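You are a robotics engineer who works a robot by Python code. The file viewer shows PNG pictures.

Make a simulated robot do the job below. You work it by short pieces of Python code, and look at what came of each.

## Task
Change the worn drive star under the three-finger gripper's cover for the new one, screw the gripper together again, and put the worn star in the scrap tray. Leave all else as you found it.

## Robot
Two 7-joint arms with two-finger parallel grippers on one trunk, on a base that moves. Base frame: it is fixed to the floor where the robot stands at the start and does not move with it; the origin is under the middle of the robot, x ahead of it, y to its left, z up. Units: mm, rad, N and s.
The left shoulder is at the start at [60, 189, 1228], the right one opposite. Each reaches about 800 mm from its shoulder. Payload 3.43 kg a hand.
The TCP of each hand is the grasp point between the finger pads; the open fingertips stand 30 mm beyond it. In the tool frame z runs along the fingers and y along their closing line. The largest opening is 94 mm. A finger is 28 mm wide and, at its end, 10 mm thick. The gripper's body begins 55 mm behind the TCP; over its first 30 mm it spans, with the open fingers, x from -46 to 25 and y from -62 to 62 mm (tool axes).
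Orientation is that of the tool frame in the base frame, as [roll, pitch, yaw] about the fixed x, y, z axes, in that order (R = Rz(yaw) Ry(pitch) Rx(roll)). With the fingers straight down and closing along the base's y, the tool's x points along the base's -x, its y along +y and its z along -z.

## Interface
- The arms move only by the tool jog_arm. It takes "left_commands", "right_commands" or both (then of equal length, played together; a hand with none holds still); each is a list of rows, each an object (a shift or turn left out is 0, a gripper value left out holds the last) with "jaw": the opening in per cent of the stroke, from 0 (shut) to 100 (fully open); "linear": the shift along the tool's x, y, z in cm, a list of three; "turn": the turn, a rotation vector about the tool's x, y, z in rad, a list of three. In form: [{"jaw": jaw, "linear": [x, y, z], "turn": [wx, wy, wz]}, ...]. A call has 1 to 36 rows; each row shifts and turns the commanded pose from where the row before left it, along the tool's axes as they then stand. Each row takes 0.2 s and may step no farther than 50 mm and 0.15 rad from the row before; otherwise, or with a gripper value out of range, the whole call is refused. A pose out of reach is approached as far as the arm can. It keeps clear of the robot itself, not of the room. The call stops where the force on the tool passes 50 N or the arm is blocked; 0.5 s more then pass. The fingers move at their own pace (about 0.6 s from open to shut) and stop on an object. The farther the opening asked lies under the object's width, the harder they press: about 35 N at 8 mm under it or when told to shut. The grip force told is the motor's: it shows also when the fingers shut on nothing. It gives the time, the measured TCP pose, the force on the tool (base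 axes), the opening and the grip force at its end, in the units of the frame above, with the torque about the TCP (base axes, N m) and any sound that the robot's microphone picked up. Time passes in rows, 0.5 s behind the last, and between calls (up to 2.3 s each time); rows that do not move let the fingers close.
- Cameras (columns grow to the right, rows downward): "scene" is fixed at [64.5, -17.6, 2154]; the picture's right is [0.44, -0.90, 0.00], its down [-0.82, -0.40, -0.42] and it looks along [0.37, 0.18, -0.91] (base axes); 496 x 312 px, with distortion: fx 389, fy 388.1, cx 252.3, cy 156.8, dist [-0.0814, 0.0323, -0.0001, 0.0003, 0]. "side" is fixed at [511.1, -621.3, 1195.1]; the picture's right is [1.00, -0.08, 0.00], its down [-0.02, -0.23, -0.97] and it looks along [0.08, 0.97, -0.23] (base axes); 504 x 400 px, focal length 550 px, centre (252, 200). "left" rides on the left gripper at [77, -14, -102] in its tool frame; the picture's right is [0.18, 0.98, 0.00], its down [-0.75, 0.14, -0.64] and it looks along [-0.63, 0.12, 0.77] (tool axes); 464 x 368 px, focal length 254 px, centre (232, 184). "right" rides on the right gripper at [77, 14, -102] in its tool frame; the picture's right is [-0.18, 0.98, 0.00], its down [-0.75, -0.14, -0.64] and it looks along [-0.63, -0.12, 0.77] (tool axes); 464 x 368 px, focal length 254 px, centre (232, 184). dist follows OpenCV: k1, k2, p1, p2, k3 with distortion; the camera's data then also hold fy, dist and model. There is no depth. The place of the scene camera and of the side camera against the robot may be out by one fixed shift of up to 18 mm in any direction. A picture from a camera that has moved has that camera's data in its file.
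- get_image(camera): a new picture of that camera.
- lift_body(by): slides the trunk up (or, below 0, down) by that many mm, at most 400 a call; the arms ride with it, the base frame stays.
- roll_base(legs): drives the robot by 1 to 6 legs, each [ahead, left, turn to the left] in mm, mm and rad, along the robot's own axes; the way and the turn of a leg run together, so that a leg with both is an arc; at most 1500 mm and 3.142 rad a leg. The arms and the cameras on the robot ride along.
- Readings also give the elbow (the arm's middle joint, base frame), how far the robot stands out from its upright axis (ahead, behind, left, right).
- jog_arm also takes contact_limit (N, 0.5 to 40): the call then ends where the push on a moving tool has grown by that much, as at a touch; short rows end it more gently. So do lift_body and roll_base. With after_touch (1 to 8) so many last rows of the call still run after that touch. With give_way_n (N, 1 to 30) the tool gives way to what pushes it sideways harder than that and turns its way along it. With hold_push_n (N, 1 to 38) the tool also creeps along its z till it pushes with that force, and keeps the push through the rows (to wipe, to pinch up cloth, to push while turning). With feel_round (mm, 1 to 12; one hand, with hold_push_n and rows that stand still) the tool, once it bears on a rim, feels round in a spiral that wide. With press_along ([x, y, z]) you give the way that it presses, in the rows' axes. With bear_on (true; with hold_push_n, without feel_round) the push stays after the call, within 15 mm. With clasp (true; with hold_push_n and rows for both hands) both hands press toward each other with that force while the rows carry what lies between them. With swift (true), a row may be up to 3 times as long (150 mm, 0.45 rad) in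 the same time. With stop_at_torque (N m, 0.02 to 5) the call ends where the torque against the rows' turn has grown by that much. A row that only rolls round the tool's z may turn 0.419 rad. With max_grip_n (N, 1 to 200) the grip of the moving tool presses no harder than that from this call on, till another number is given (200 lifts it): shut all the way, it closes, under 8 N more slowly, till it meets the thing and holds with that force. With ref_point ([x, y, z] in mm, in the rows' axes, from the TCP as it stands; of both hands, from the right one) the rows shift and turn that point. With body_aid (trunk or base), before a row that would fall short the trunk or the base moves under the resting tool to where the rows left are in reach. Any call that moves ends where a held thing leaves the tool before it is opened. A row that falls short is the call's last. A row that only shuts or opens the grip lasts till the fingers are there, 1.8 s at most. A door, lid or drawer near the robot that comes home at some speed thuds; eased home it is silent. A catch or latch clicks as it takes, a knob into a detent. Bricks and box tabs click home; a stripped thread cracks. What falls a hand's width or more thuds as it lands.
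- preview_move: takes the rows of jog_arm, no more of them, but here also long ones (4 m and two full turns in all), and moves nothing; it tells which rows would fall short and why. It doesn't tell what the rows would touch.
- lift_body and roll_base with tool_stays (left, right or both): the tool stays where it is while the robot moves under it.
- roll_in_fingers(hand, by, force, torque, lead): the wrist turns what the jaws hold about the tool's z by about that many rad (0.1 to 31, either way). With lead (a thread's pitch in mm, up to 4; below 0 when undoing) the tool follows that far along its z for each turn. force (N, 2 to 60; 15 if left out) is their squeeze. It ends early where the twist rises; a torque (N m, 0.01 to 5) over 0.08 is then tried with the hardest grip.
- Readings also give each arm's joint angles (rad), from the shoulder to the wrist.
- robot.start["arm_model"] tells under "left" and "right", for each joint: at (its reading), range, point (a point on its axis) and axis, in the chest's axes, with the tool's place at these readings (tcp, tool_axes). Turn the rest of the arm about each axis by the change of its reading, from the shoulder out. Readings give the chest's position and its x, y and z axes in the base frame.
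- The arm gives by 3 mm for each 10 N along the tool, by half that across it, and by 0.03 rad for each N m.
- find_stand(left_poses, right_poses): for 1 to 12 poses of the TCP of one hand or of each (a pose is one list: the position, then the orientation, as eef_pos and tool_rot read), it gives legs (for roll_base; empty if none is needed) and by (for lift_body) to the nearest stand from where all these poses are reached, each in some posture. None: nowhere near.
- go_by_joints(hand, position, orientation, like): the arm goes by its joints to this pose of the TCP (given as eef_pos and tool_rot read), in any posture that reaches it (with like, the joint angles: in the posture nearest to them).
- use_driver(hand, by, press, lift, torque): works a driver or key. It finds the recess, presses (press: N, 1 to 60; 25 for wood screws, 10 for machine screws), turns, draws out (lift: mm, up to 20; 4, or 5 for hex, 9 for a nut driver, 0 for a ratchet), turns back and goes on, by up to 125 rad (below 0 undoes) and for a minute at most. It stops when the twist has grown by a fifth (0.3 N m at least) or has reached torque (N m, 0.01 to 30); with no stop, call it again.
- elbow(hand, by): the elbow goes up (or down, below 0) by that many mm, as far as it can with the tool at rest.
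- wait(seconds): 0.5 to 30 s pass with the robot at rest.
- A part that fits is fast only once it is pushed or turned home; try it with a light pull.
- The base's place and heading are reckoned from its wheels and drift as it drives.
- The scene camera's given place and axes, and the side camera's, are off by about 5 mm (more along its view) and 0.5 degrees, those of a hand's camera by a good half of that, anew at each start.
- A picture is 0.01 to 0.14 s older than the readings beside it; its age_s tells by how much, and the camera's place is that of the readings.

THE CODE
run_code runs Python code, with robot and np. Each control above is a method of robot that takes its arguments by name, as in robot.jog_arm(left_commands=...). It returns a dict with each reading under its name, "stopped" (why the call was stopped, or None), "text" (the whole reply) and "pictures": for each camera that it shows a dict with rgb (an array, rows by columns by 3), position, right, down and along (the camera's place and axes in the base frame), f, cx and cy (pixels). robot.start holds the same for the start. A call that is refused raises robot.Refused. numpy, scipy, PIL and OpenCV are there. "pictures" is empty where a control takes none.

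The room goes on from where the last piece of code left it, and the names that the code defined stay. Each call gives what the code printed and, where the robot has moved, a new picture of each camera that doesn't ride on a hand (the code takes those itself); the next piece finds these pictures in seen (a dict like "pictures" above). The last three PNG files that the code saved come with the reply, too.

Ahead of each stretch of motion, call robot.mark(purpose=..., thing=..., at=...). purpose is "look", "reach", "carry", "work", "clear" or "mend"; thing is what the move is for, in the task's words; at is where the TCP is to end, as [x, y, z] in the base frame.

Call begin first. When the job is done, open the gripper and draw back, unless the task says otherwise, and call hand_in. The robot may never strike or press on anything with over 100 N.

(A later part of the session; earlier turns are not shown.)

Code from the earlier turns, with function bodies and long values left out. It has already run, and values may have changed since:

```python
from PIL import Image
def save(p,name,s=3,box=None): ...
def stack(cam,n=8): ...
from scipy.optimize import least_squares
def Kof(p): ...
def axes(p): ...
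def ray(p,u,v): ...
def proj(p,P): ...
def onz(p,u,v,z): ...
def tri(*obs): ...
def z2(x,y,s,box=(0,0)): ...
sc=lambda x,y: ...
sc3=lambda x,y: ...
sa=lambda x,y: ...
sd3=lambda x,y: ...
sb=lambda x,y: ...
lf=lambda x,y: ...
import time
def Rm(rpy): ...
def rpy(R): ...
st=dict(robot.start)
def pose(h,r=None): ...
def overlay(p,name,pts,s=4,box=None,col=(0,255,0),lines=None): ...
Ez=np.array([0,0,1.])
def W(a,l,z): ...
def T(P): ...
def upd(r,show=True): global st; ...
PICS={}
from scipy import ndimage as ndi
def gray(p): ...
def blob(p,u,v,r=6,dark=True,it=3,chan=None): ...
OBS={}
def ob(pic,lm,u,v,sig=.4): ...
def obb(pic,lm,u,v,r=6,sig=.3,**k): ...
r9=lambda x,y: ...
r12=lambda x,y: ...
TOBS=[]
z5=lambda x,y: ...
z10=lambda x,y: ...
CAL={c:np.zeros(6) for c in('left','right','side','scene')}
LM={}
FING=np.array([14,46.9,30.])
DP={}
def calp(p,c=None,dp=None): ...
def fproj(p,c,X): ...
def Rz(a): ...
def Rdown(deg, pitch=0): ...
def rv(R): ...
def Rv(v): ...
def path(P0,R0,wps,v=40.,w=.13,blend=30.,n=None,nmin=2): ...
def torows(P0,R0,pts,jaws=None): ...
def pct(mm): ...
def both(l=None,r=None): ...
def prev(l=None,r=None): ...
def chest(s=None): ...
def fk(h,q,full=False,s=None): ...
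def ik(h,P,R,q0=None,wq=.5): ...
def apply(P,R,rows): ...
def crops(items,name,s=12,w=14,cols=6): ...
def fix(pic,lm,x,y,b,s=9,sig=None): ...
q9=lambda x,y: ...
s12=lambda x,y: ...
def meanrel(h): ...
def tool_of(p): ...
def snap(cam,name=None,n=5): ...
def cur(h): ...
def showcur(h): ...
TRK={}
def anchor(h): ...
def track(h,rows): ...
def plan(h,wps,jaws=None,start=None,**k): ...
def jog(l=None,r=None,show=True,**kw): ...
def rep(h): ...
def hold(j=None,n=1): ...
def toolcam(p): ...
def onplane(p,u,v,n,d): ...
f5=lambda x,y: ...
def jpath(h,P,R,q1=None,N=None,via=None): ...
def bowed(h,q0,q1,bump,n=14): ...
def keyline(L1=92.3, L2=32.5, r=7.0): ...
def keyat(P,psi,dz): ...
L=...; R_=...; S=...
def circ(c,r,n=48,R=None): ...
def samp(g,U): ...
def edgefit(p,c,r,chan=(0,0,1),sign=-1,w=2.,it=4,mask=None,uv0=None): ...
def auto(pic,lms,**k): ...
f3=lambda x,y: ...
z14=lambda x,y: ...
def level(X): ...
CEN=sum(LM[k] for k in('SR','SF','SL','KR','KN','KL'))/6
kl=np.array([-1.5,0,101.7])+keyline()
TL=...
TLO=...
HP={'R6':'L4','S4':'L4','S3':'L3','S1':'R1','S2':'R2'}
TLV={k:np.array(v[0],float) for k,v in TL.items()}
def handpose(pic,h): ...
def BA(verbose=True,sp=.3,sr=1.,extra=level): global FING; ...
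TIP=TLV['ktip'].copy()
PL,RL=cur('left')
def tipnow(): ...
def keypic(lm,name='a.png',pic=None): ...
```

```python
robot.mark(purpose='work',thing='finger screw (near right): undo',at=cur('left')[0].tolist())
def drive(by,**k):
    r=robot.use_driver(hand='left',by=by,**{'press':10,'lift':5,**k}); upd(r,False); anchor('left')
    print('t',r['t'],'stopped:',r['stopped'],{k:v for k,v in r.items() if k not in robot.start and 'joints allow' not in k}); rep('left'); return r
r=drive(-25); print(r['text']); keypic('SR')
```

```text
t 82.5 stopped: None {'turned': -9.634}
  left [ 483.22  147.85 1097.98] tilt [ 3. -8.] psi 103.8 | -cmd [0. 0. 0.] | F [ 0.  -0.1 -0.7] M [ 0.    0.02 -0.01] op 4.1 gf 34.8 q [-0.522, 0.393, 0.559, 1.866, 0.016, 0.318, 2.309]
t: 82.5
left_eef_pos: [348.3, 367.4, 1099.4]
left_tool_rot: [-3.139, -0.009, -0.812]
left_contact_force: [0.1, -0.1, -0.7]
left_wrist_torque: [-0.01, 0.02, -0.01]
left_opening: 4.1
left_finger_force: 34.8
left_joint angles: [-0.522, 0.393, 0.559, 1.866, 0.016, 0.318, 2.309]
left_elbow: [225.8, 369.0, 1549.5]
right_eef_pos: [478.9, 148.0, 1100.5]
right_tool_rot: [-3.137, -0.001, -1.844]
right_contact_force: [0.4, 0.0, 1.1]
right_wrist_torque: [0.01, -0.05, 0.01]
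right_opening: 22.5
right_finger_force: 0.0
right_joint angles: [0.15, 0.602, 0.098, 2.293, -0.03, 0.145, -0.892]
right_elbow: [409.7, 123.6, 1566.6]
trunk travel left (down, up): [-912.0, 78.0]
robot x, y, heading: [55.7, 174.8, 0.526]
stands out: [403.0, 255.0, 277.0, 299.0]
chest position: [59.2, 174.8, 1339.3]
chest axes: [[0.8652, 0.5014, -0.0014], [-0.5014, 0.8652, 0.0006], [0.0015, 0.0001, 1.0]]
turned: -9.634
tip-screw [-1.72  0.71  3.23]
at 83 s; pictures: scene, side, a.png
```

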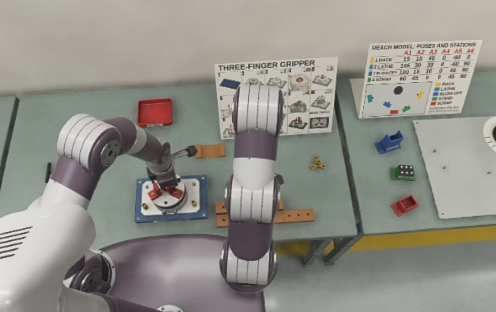

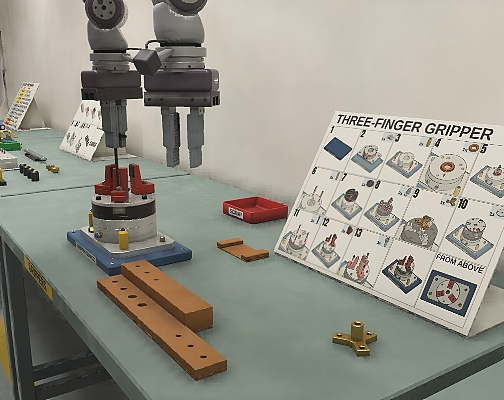

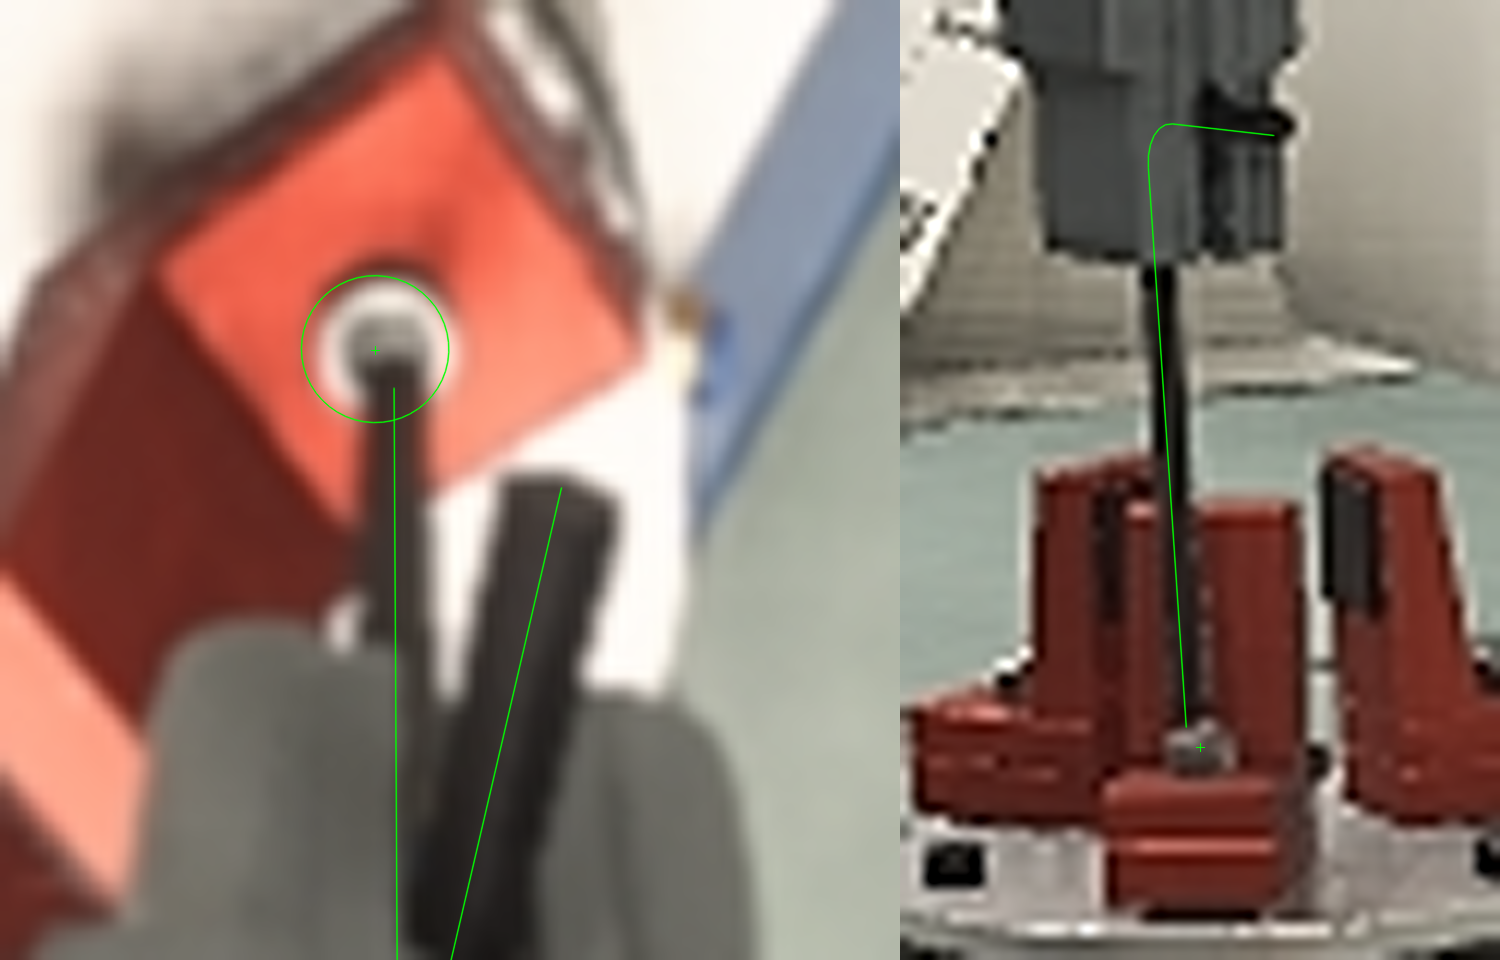

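```python
R7=snap('right','R7',8); S5=snap('side','S5',8); L5=snap('left','L5')
def side_by(ps,name,s,box,pts=None,lines=None,vert=False):
    ims=[overlay(calp(p),None,pts,s,box,lines=lines) for p in ps]; Image.fromarray((np.vstack if vert else np.hstack)(ims)).save(name)
side_by([PICS['R6'],R7],'a.png',12,(385,175,464,255))
side_by([PICS['S4'],S5],'b.png',14,(95,155,150,215))
save(L5,'c.png',6,(120,0,350,170))
```

```text
at 83 s; pictures: a.png, b.png, c.png
```

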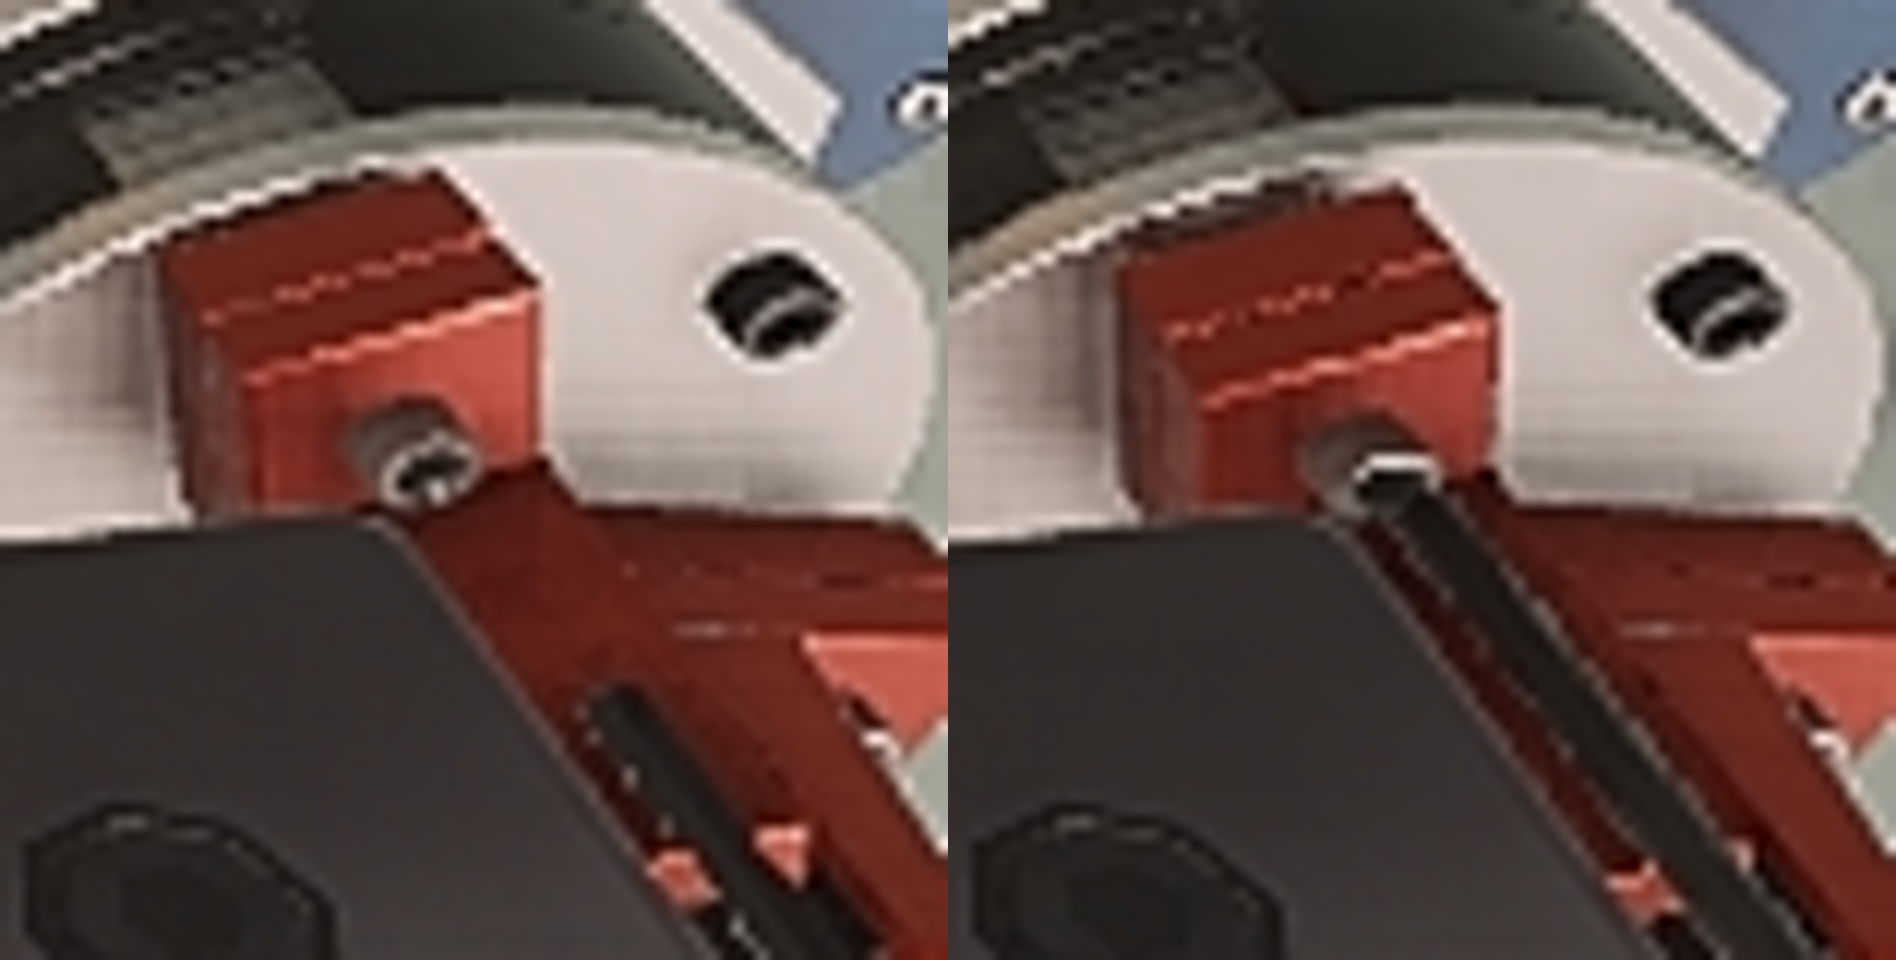

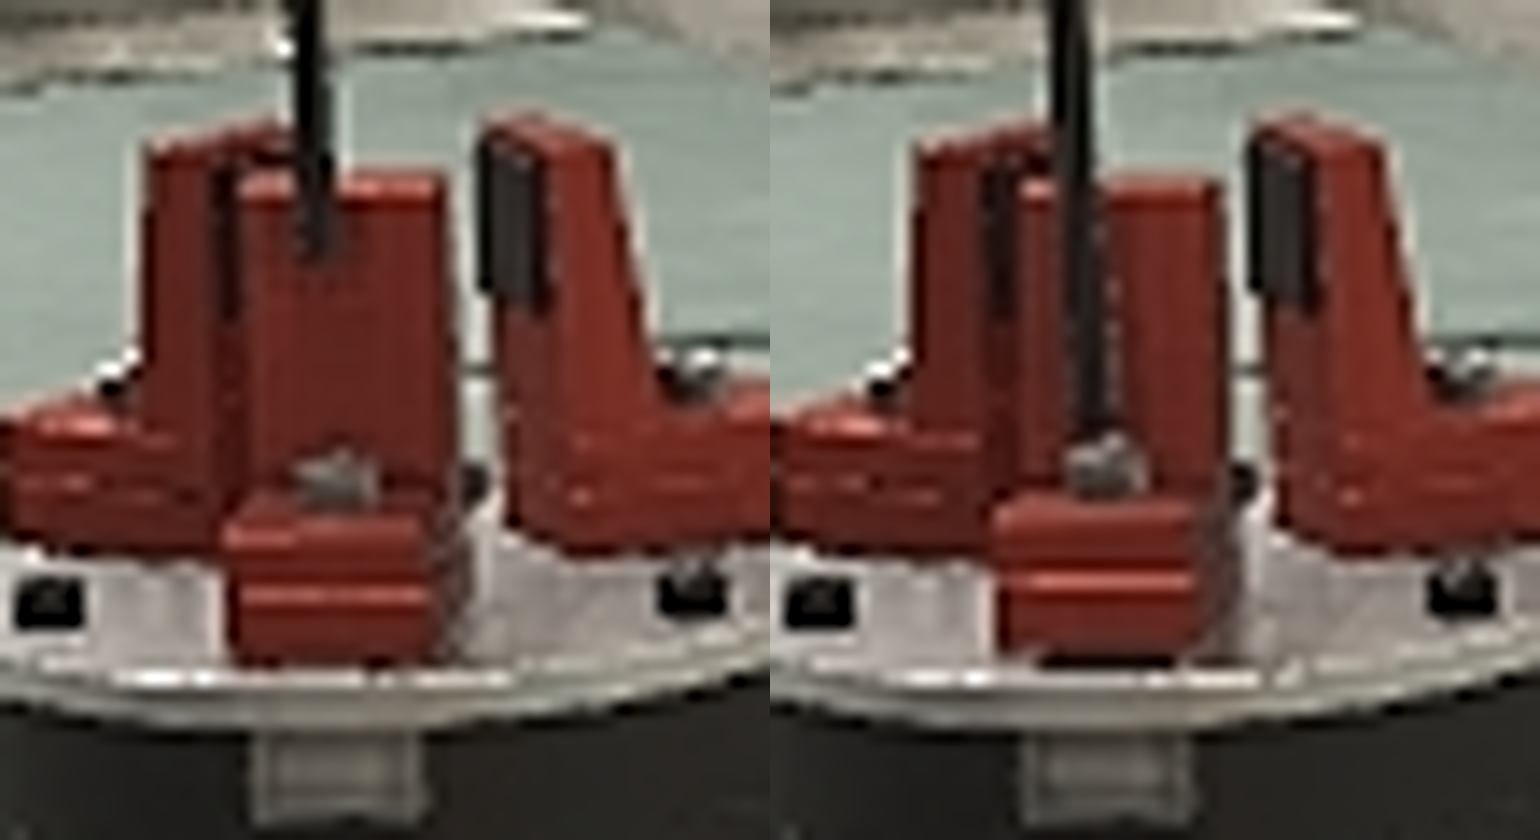

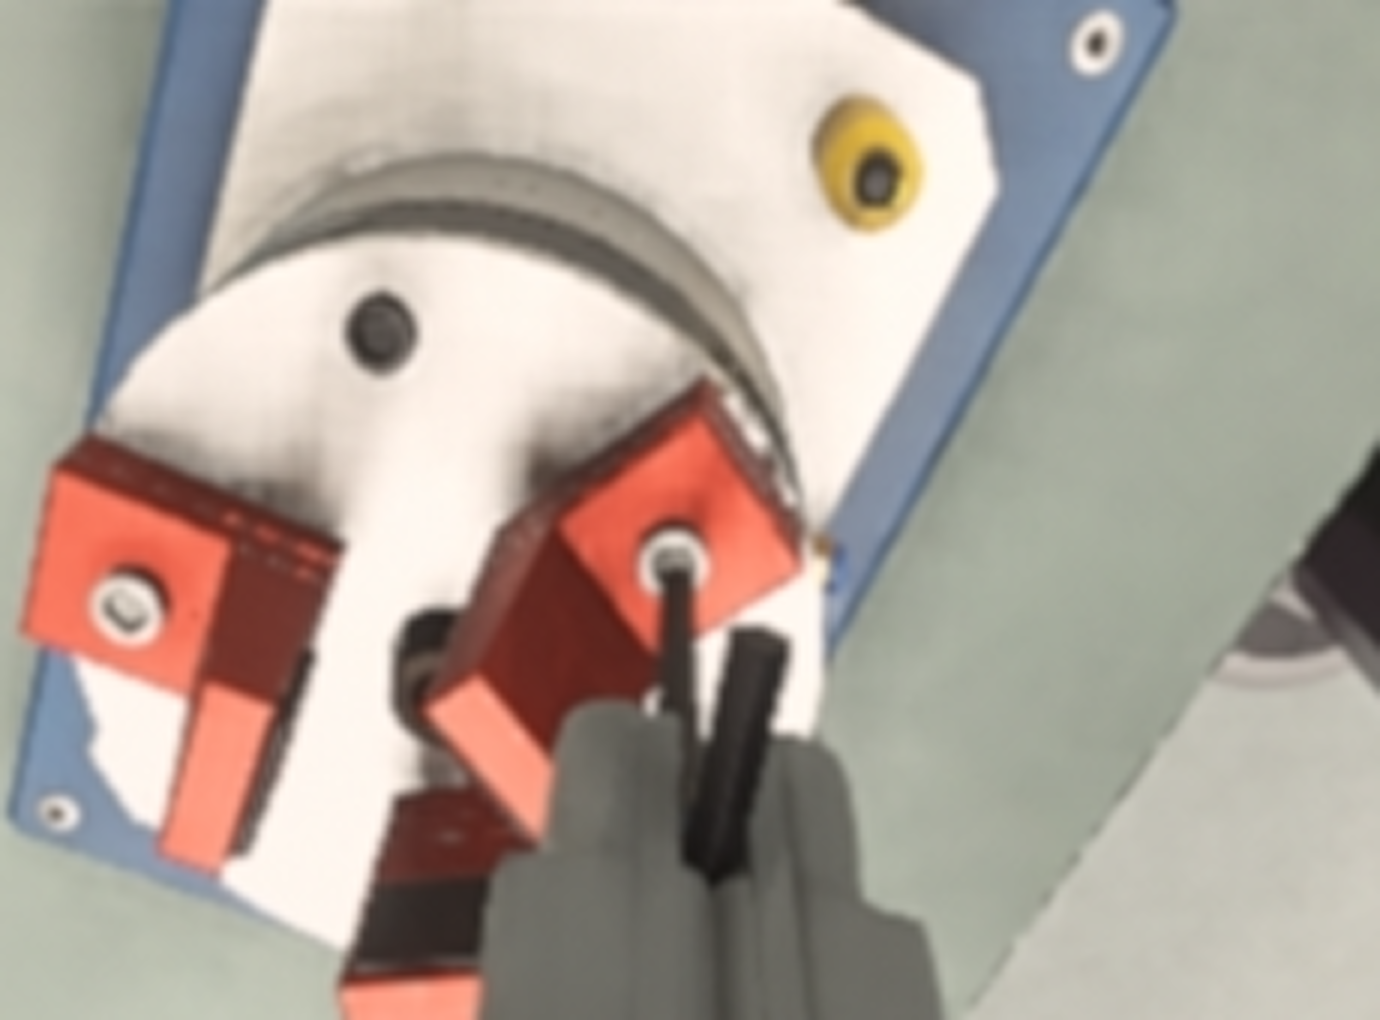

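```python
def tip_px(p):
    # centre line of the long leg near its end, and the end itself, in the picture
    g=gray(p); out=[]
    for v in np.arange(104,116,2.):
        u=np.linspace(226,240,141); y=samp(g,np.c_[u,0*u+v]); d=np.gradient(y); out.append((u[d[:70].argmin()]+u[70+d[70:].argmax()])/2)
    return np.round(out,2)
print(tip_px(PICS['L4']),tip_px(L5))
def seehead(p,X,r=4.8,**k):
    q=calp(p); uv,dr=edgefit(q,X,r,(0,.3,1),-1,w=2.5,**k); return onz(q,*uv,X[2]),uv,dr
notkey=lambda U: ~((np.abs(U[:,0]-232.9)<4)&(U[:,1]>94))
X,uv,dr=seehead(L5,LM['SR']+1.5*Ez,mask=notkey); P,R=tool_of(L5)
print(T(X),uv,dr,'tip-head',T(P+R@TIP-X),'in tool',R.T@(P+R@TIP-X))
auto('L5',['p1','SF','KR','p4']); auto('R7',['t1','t2','t3','d1','d2','b1','p1','KN'])
for lm in('p1','SF','KR','p4'): print(lm,np.array(OBS['L5',lm][:2])-proj(calp(L5),LM[lm])[0])
print(R7['position']-PICS['R6']['position'],[np.round(np.array(OBS['R7',l][:2])-OBS['R6',l][:2],2) for l in('t1','t2','t3','d1','d2','b1','p1')])
for k in [k for k in OBS if k[0]=='R7']: del OBS[k]
```

```text
[232.9  232.9  232.95 232.9  233.05 233.05] [232.9  232.95 232.95 233.15 233.   233.2 ]
[484.4  146.65 995.02] [232.31  94.44] -0.10476375313340326 tip-head [-1.09  1.38  1.73] in tool [-1.58  0.73 -1.74]
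p1 [ 1.44 -0.67]
SF [ 1.89 -1.22]
KR [ 1.88 -0.91]
p4 [-0.4   1.87]
[ 0.  -1.3  0.1] [array([-0.52,  0.04]), array([-0.32, -0.06]), array([-0.6 ,  0.15]), array([-0.32,  0.27]), array([-0.47, -0.02]), array([-0.42, -0.29]), array([-0.08, -0.02])]
at 83 s; pictures: none, as the robot has not moved
```

```python
ob('L5','p4',*z2(57,812,6,(120,0)),.5); ob('L5','p3',*z2(57,812,6,(120,0)),.4); del OBS['L5','p4']
print(proj(calp(L5),[LM['p3'],LM['p2'],LM['p1'],LM['p4']]),OBS['L5','p3'],OBS['L5','p1'])
```

```text
[[128.66 136.19]
 [173.9  -68.65]
 [301.43   7.93]
 [218.81 168.87]] (129.5, 135.33333333333334, 0.4) (302.87392659900536, 7.258171140695371, 0.3)
at 83 s; pictures: none, as the robot has not moved
```

```python
BA(sp=.5,sr=1.5); TIP=TLV['ktip'].copy()
def locate(p,lms,verbose=True):
    """correct the picture's camera place on fixed landmarks; gives the corrected camera"""
    PICS['tmp']=p; auto('tmp',lms); o=np.array([OBS.pop(('tmp',l)) for l in lms]); X=np.array([LM[l] for l in lms]); c=CAL[p['cam']]
    f=lambda d:np.r_[((fproj(p,c+d,X)-o[:,:2])/.25).ravel(),d/np.array([.5]*3+[1.5]*3)]
    d=least_squares(f,np.zeros(6),loss='soft_l1',f_scale=2).x
    if verbose: print('locate',d,'res',np.abs(fproj(p,c+d,X)-o[:,:2]).max(1).round(1))
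    q=calp(p,c+d); tc=toolcam(p); R=axes(q).T@axes(tc); q['tool']=(q['position']-R@tc['position'],R); return q
q=locate(L5,['p1','SF','KR']); P,R=q['tool']; X=onz(q,*uv,995.); print('head',T(X),'orig',T(LM['SR']),'tip',T(P+R@TIP))
```

```text
C0 rms 0.26 {} 
C1 rms 0.19 {} 
L2 rms 0.10 {} [-0.06  0.57  0.15  0.35 -0.59 -0.58]
L3 rms 0.01 {} [ 0.03 -0.03 -0.01 -0.11 -0.08 -0.07]
L4 rms 0.07 {} [ 0.06 -0.33  0.04 -0.11  0.26  0.57]
L5 rms 0.11 {} [-0.76  0.47 -0.07  0.89  0.82  0.93]
R1 rms 0.19 {} [-0.86 -0.4   0.09 -0.48  1.13  0.29]
R2 rms 0.31 {} [-0.41 -0.08 -0.06 -0.31  0.88  0.01]
R6 rms 0.10 {} [-0.1   0.23  0.16  0.56  0.28 -0.41]
S0 rms 0.30 {} 
S2 rms 0.26 {} 
  tip R1 (-1, -1) [0.71 1.1 ]
left [-0.82  1.09  0.92  0.88 -0.29  0.68] +- [0.26 0.37 0.69 1.65 1.53 1.63]
right [ 0.41 -1.94  7.05  1.2   6.3  -1.4 ] +- [0.26 0.43 0.63 2.16 1.58 1.47]
side [  5.04  -4.42 -11.49  -3.3    4.9   -4.58] +- [1.95 1.92 2.39 2.09 2.01 2.04]
scene [ 9.69 -7.12 -8.11 -6.93 -8.39 -0.8 ] +- [8.32 7.91 3.21 5.94 6.11 2.39]
fing [13.87 47.74 29.99] {'ktip': array([ -1.06,  -0.12, 101.35]), 'kend': array([30.97, -0.07,  9.32]), 'seamL': array([12.87, -0.01,  2.86]), 'seamL2': array([ 13.,   0., -40.]), 'seamR': array([13.35, -0.06,  1.32]), 'seamR2': array([ 12.19,   0.08, -44.19]), 'ktipR': array([27.4 , -0.03, 24.59])}
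KL [531.6 228.1 970.8]; KN [458.2 185.8 970.8]; KR [531.5 143.2 970.8]; SF [551.5 185.5 993.4]; SL [484.9 224.2 993.5]; SR [484.9 147.2 993.5]; b1 [417.2 -65.8 873.4]; b2 [ 417.  -101.9  873.4]; d1 [416.9   6.1 873.4]; d2 [417.1 -30.  873.4]; keyB [666.8  -1.8 874.8]; keyS [701.2  -2.8 874.8]; keyT [672.2  91.1 874.8]; p1 [438.9  73.  880.7]; p2 [574.9  73.  880.8]; p3 [575.1 298.6 880.8]; p4 [437.6 298.6 880.8]; s1 [ 417.  -219.5  873.5]; s2 [ 417.3 -251.6  873.5]; s3 [ 417.1 -283.5  873.5]; star [ 607.1 -344.2  888.2]; t1 [457.1   6.  891.4]; t2 [457.1 -30.1 891.4]; t3 [457.  -65.9 891.4]
locate [-0.73  0.53 -0.1   0.73  1.1   0.81] res [0.  0.1 0.1]
head [485.12 147.7  995.  ] orig [484.86 147.16 993.5 ] tip [484.06 149.   997.09]
at 83 s; pictures: none, as the robot has not moved
```

```python
def psi_of(R): return float(np.degrees(np.arctan2(*(-T(R[:,0]))[[1,0]])))
def rolls(deg,step=.41,ease=True):
    a=-np.radians(deg); n=int(np.ceil(abs(a)/step+(.9 if ease else 0))); w=np.ones(n)
    if ease and n>3: w[0]=w[-1]=.55
    return [{'turn':[0,0,float(x)]} for x in a*w/w.sum()]
def direct(P,R,P2,R2): return {'linear':(R.T@(P2-P)/10).tolist(),'turn':rv(R.T@R2).tolist()}
HEAD=W(485.0,147.4,995.)
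P,R=TRK['left']['cmd']; psi=psi_of(R); psi0=psi-300
Pa=keyat(HEAD,psi0,4)[0]; rows=[direct(P,R,Pa,Rdown(psi))]+rolls(-300)
Pb,Rb=apply(P,R,rows); rows.append(direct(Pb,Rb,*keyat(HEAD,psi0,1.5)))
jog(rows,None); keypic(HEAD,pic='L6')
X,uv,dr=seehead(PICS['L6'],HEAD,mask=notkey); P,R=tool_of(PICS['L6']); print('seen: tip-head',T(P+R@TIP-X))
```

```text
t 86.1 stopped: None {}
  left [ 487.64  148.29 1099.06] tilt [-3. -6.] psi 164.2 | -cmd [0.8 0.7 0.6] | F [ 0.3 -0.1 -0.3] M [0.   0.02 0.02] op 4.1 gf 35.3 q [-0.517, 0.391, 0.572, 1.836, 0.016, 0.34, -2.927]
tip-screw [1.37 0.68 2.71]
seen: tip-head [ 0.73 -0.04  2.71]
at 86 s; pictures: scene, side, a.png
```

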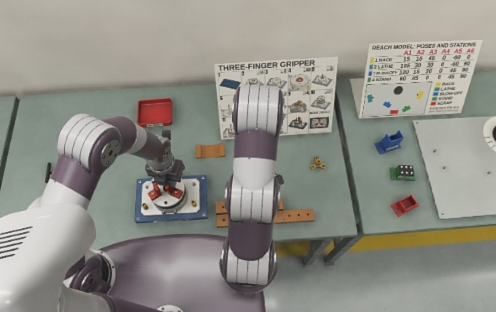

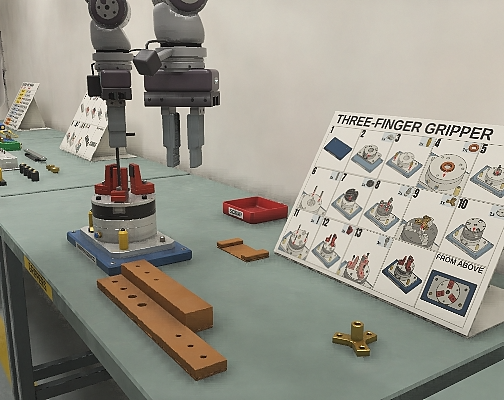

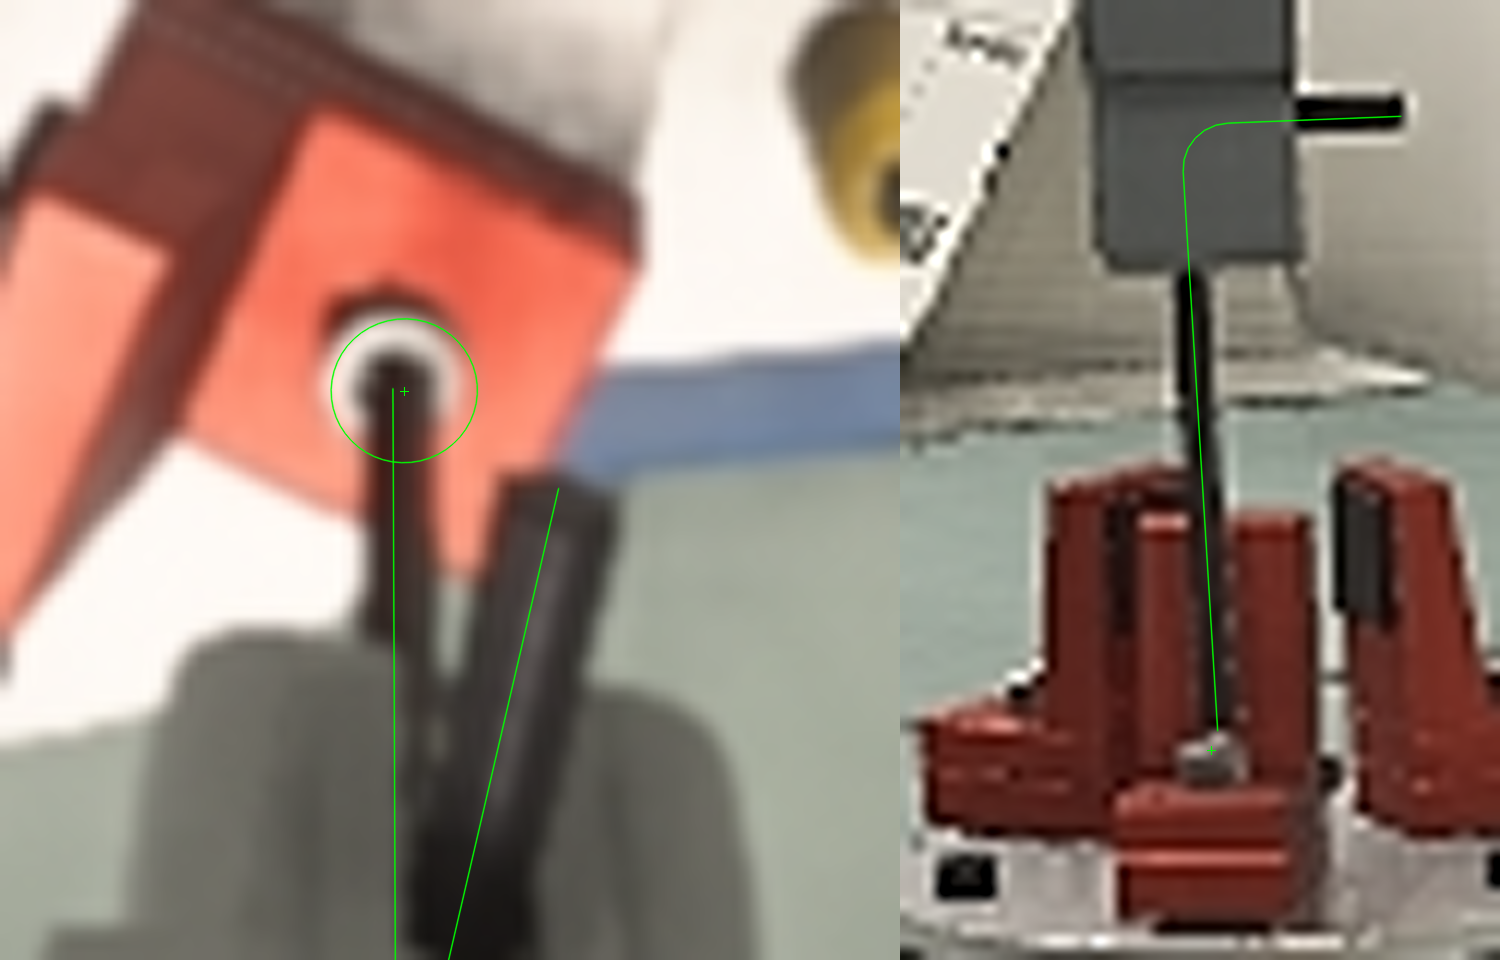

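```python
def shift(h,d,n=1):
    R=TRK[h]['cmd'][1]; return [{'linear':(R.T@np.array(d,float)/10/n).tolist()} for _ in range(n)]
jog(shift('left',W(-.7,0,-1.5))+shift('left',W(0,0,-4.2),2),None); keypic(HEAD)
```

```text
t 87.2 stopped: None {}
  left [ 486.18  147.72 1093.94] tilt [-4. -1.] psi 163.8 | -cmd [0.  0.1 0.8] | F [-0.3  0.9  0.5] M [ 0.08 -0.01  0.01] op 4.1 gf 35.2 q [-0.522, 0.407, 0.578, 1.829, 0.009, 0.328, -2.922]
tip-screw [-0.25  0.59 -2.41]
at 87 s; pictures: scene, side, a.png
```

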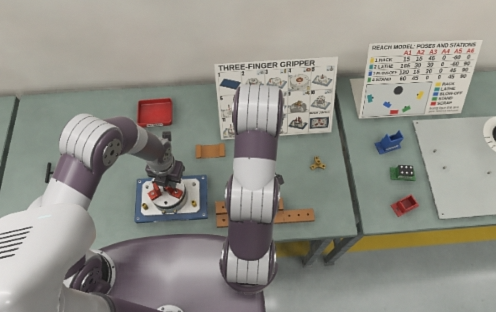

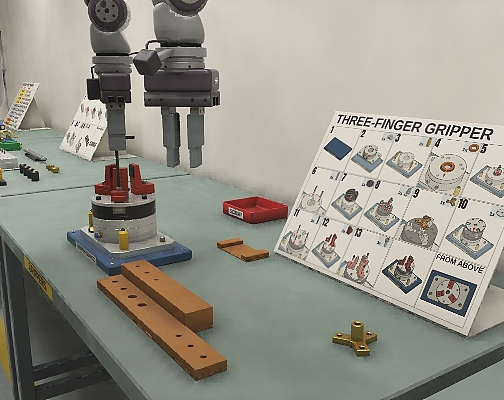

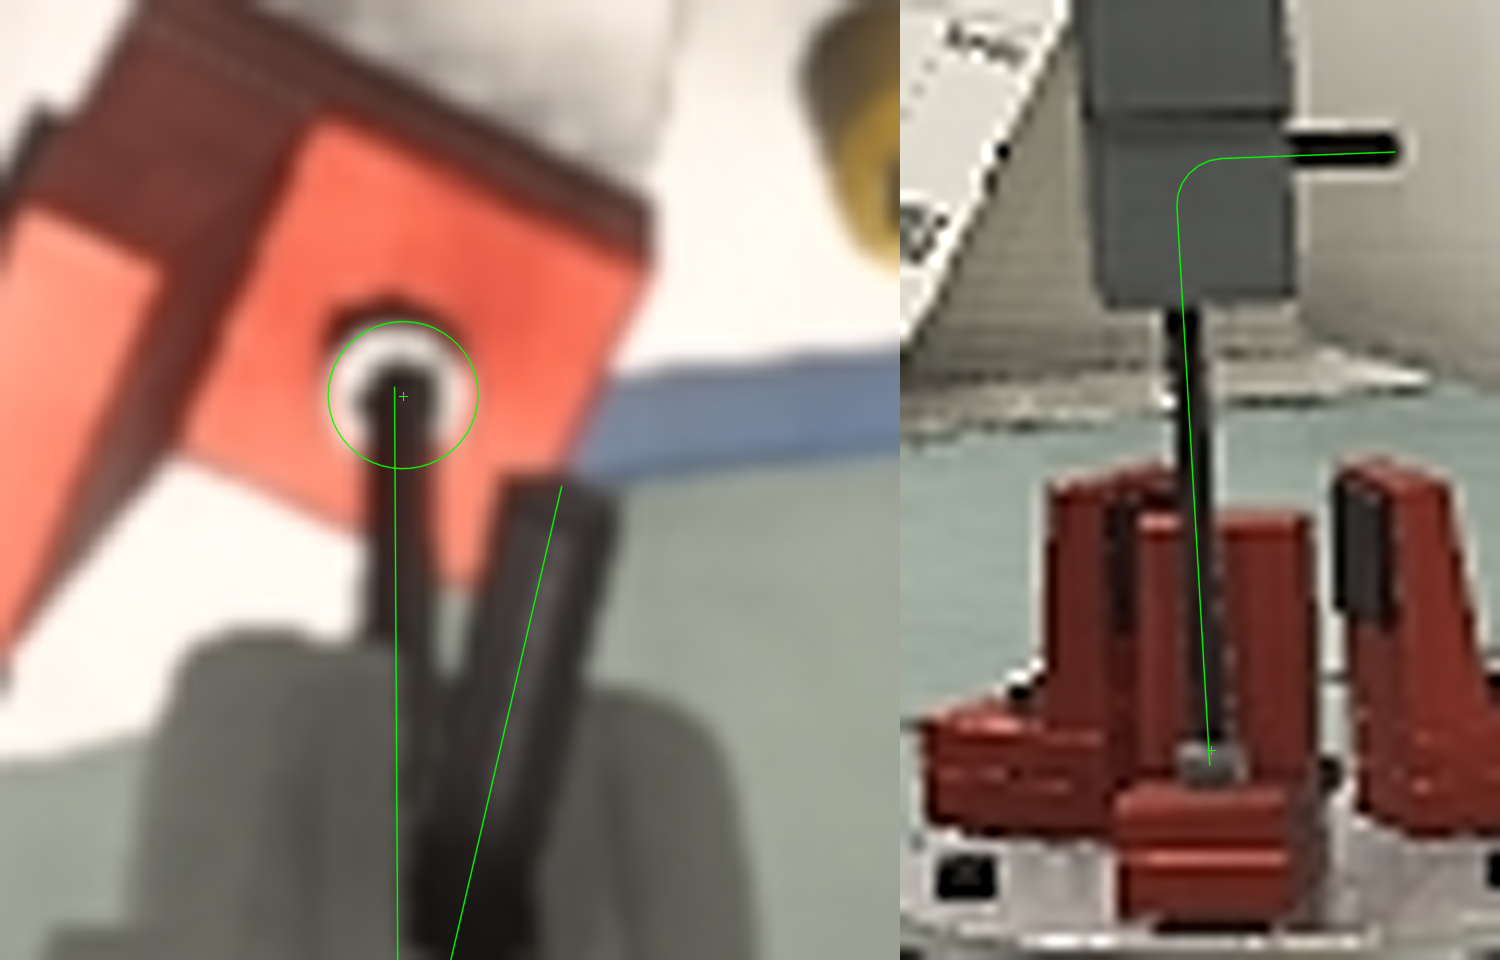

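```python
try:
    r=jog(rolls(325),None,hold_push_n=4,ref_point=TIP.tolist()); print(r['text'][-300:])
except robot.Refused as e: print('refused',e)
keypic(HEAD)
```

```text
t 90.6 stopped: None {}
  left [ 485.74  145.77 1093.62] tilt [1. 4.] psi 129.1 | -cmd [0. 0. 0.] | F [0.1 1.4 5.1] M [ 0.15 -0.05  0.01] op 4.1 gf 35.0 q [-0.531, 0.401, 0.588, 1.824, -0.017, 0.328, 2.791]
a turn about the tool's z of: [5.76, -0.175]
trunk travel left (down, up): [-912.0, 78.0]
robot x, y, heading: [55.7, 174.8, 0.526]
stands out: [435.0, 255.0, 278.0, 299.0]
chest position: [58.9, 174.7, 1339.3]
chest axes: [[0.8652, 0.5014, -0.0011], [-0.5014, 0.8652, 0.0006], [0.0013, 0.0001, 1.0]]
tip-screw [ 0.29 -0.37 -2.73]
at 91 s; pictures: scene, side, a.png
```

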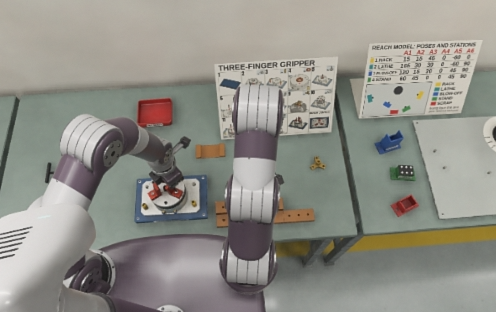

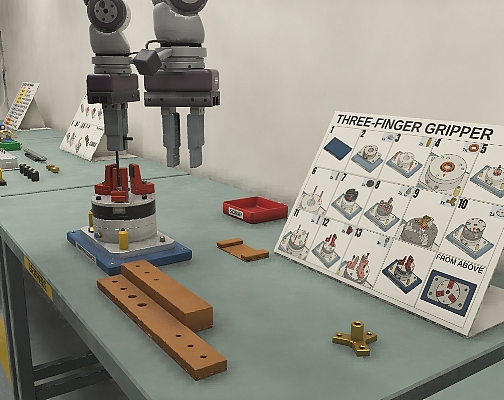

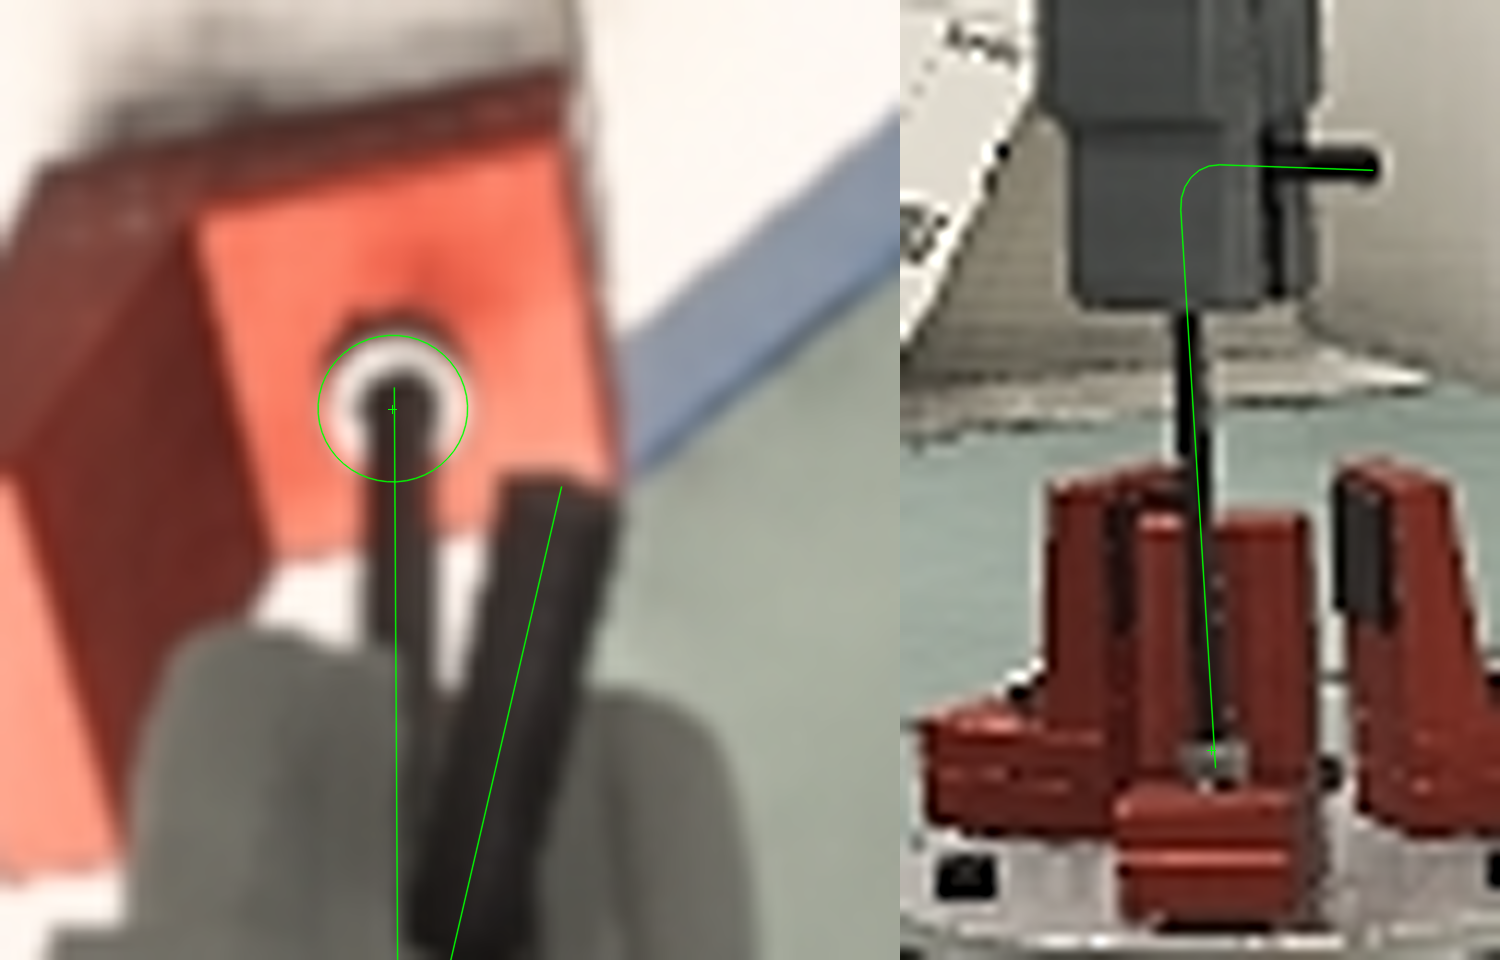

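```python
def vis(p,cands,m=9):
    q=calp(p); out=[]
    for l in cands:
        u,v=proj(q,LM[l])[0]
        if m<u<464-m and m<v<190 and not(190<u<290 and v>105): out.append(l)
    return out
def tipz():
    P1,R1=pose('left'); P2,R2=cur('left'); P3,R3=fk('left',st['left_joint angles'])
    return np.array([(P1+R1@TIP)[2],(P2+R2@TIP)[2],(P3+R3@TIP)[2]])
def regz(pa,pb,z=968.):
    """camera rise from picture a to picture b (same heading), by aligning the cover's plane"""
    qa=calp(pa); ga,gb=[ndi.gaussian_filter(gray(p),.8) for p in(pa,pb)]
    yy,xx=np.mgrid[4:180:2,4:460:2]; U=np.c_[xx.ravel()+.5,yy.ravel()+.5]
    D=np.c_[(U-[232,184])/qa['f'],np.ones(len(U))]@axes(qa); X=qa['position']+D*((z-qa['position'][2])/D[:,2])[:,None]
    d=T(X-CEN); r=np.hypot(d[:,0],d[:,1]); ang=np.degrees(np.arctan2(d[:,1],d[:,0]))
    keep=~((U[:,0]>200)&(U[:,0]<270)&(U[:,1]>80))&~((U[:,0]>185)&(U[:,0]<290)&(U[:,1]>110))&(r<64)
    return keep
def stroke(sg=1,span=303,lift=6.8,into=6.0,push=4,dxy=(0,0),**k):
    rows=[{'linear':[0,0,-lift/20]}]*2+rolls(-sg*span)+shift('left',W(*dxy,0))[:int(any(dxy))]+[{'linear':[0,0,into/30]}]*3
    # the sideways part is given in the axes that hold after the turn back
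    if any(dxy):
        R=apply(*TRK['left']['cmd'],rows[:-4])[1]; rows[-4]={'linear':(R.T@W(*dxy,0)/10).tolist()}
    r=robot.jog_arm(left_commands=rows,ref_point=TIP.tolist()); upd(r,False); anchor('left'); F=T(st['left_contact_force'])
    print('  in: F',F.round(1),'z',tipz().round(1),r['stopped'] or '',end='')
    if r['stopped']: return None
    r=robot.jog_arm(left_commands=rolls(sg*span),ref_point=TIP.tolist(),hold_push_n=push,**k); upd(r,False); anchor('left')
    z=tipz(); print(' | end: F',T(st['left_contact_force']).round(1),'M',T(st['left_wrist_torque']),'z',z.round(1),'mean %.2f'%z.mean(),'tip',T(tipnow())[:2].round(1),'q7',st['left_joint angles'][6],'t',r['t'],r['stopped'] or '',r.get('sound',''))
    return z.mean() if not r['stopped'] else None
print(tipz()); ZS=[tipz().mean()]
t0=time.time()
for i in range(3):
    z=stroke(); ZS.append(z)
    if z is None: break
print(time.time()-t0); keypic(HEAD)
```

```text
[991.35 992.27 993.02]
  in: F [1.9 1.6 2.8] z [991.4 991.3 993. ]  | end: F [ 1.8 -0.8  5.7] M [ 0.   -0.09 -0.02] z [993.3 993.6 993.7] mean 993.56 tip [484.1 146. ] q7 2.775 t 97.9  
  in: F [0.8 1.8 4.1] z [992.8 993.2 993.7]  | end: F [-0.5  1.5  3.3] M [ 0.1  -0.02 -0.01] z [993.1 993.2 994. ] mean 993.42 tip [483.6 148.1] q7 2.786 t 105.2  
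  in: F [ 0.5 -0.2  1.7] z [993.9 992.9 994.1]  | end: F [ 0.9 -0.7  5.4] M [0. 0. 0.] z [992.7 992.3 994. ] mean 993.04 tip [484.9 147. ] q7 2.77 t 112.4  
88.09751749038696
tip-screw [-0.06 -0.41 -2.65]
at 112 s; pictures: scene, side, a.png
```

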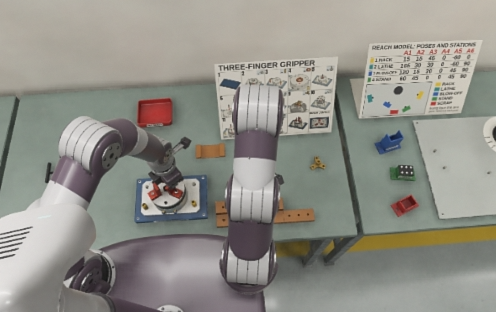

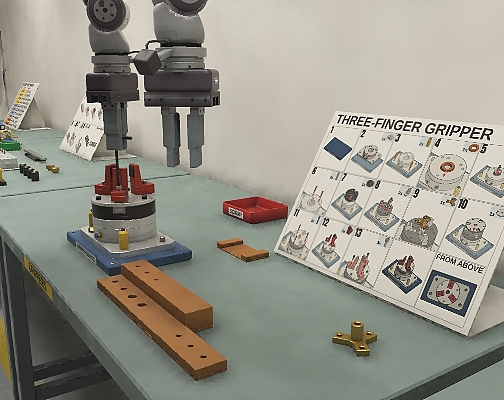

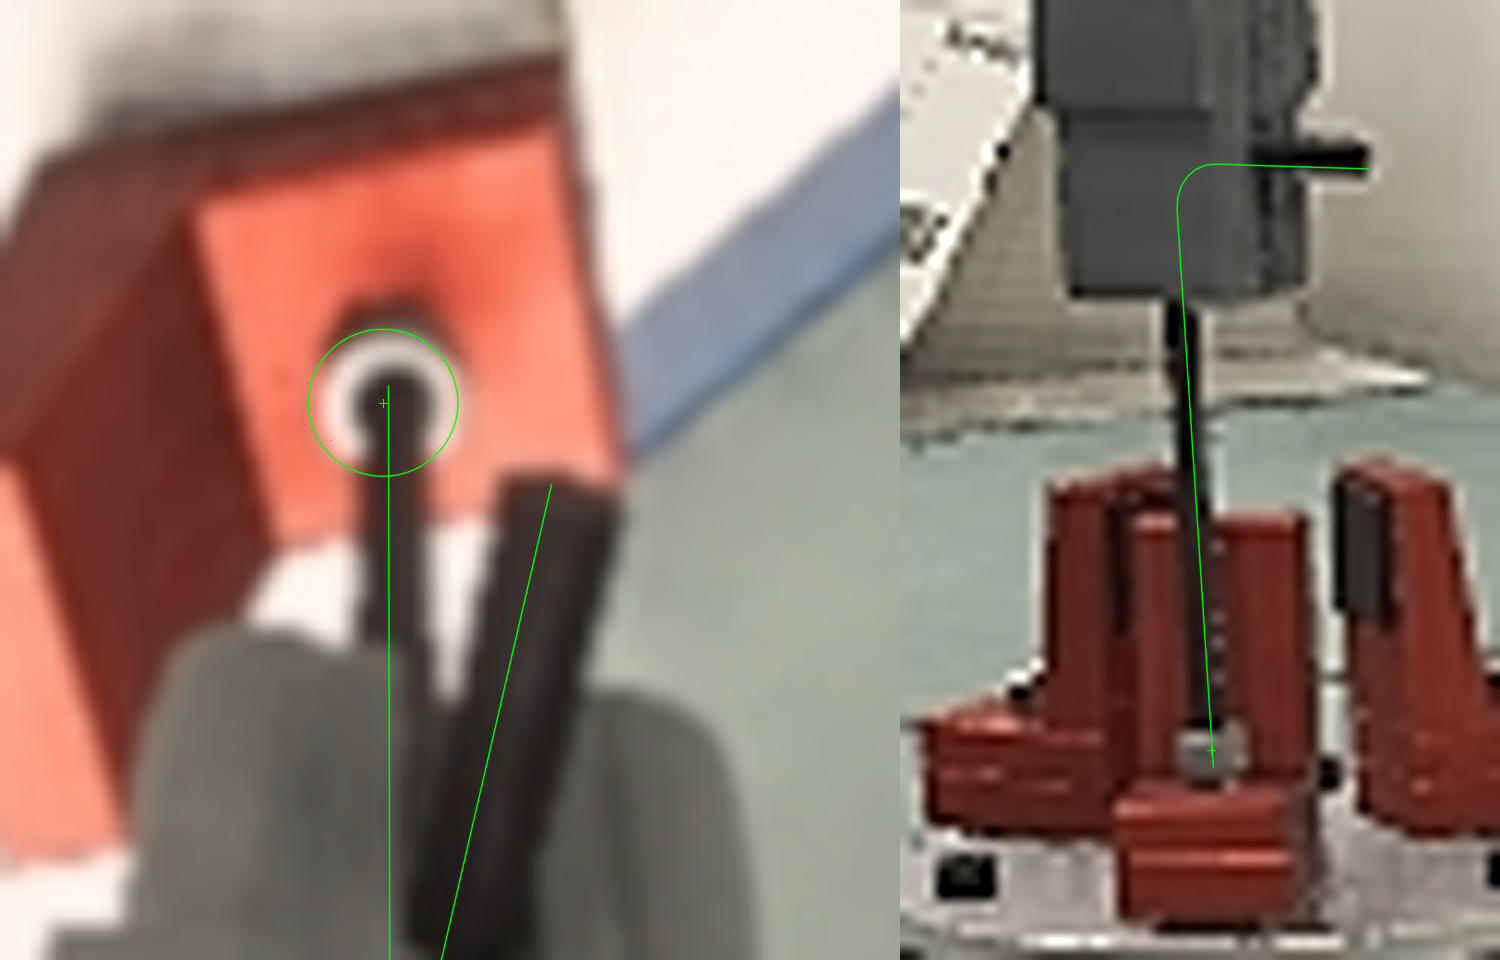

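```python
def polar(r,deg,z): return np.r_[CEN[:2],0]+W(r*np.cos(np.radians(deg)),r*np.sin(np.radians(deg)),z)
CEN=sum(LM[k] for k in('SR','SF','SL','KR','KN','KL'))/6
ANG={'SR':-120,'KN':-180,'SL':120,'KL':60,'SF':0,'KR':-60}
TOP={k:LM[k]+(3*Ez if k[0]=='K' else 0) for k in ANG}
def q7psi(q7,P):   # heading of the left tool that goes with this wrist roll at point P
    cp,cR=chest(); sh=cp+cR@np.array([58.5,187.6,0]); d=T(P-sh); return np.degrees(np.arctan2(d[1],d[0])+q7)
def tiprows(tips,psi1,n=14,blend=6,lead=2,tail=2):
    """rows that take the key's tip along the points while the wrist rolls to the unwrapped heading psi1"""
    P,R=TRK['left']['cmd']; t0=P+R@TIP; psi0=q7psi(st['left_joint angles'][6],P); psi0=psi_of(R)+360*round((psi0-psi_of(R))/360)
    pts=path(t0,np.eye(3),[(x,) for x in tips],n=n+lead+tail,blend=blend)
    w=np.r_[np.zeros(lead),.55,np.ones(n-2),.55,np.zeros(tail)]; ps=psi0+(psi1-psi0)*np.cumsum(w)/w.sum()
    out=[]; tilt=R@Rdown(psi0).T
    for i,(q,a) in enumerate(zip(pts,ps)):
        Rn=Rdown(a) if i>=lead-1 else tilt@Rdown(a); out.append((q[0]-Rn@TIP,Rn,0))
    rows=torows(P,R,out)
    for r in rows:
        r['turn']=[0. if abs(x)<1e-7 else x for x in r['turn']]
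    return rows
def hop(a,b,zc,q7=-2.75,dz=2.):
    t=tipnow(); a0,a1=ANG[a],ANG[b]; a1=a0+(a1-a0+180)%360-180
    tips=[np.r_[TOP[a][:2],zc]]+[polar(50,a0+(a1-a0)*f,zc) for f in(.3,.65)]+[np.r_[TOP[b][:2],zc],TOP[b]+dz*Ez]
    return tiprows(tips,q7psi(q7,TOP[b]),lead=3,tail=2)
rows=hop('SR','KN',1004)
print([round(r['turn'][2],2) for r in rows])
robot.mark(purpose='reach',thing='cover screw (near) with the hex key',at=(TOP['KN']+103*Ez).tolist())
try: jog(rows,None); keypic(TOP['KN'],pic='L7')
except robot.Refused as e: print('refused',e)
```

```text
[0.0, 0.0, 0.0, 0.23, 0.42, 0.42, 0.42, 0.42, 0.42, 0.42, 0.42, 0.42, 0.42, 0.42, 0.42, 0.42, 0.23, 0.0, 0.0]
refused row 4 steps farther than a row can; nothing moved
at 112 s; pictures: scene, side
```

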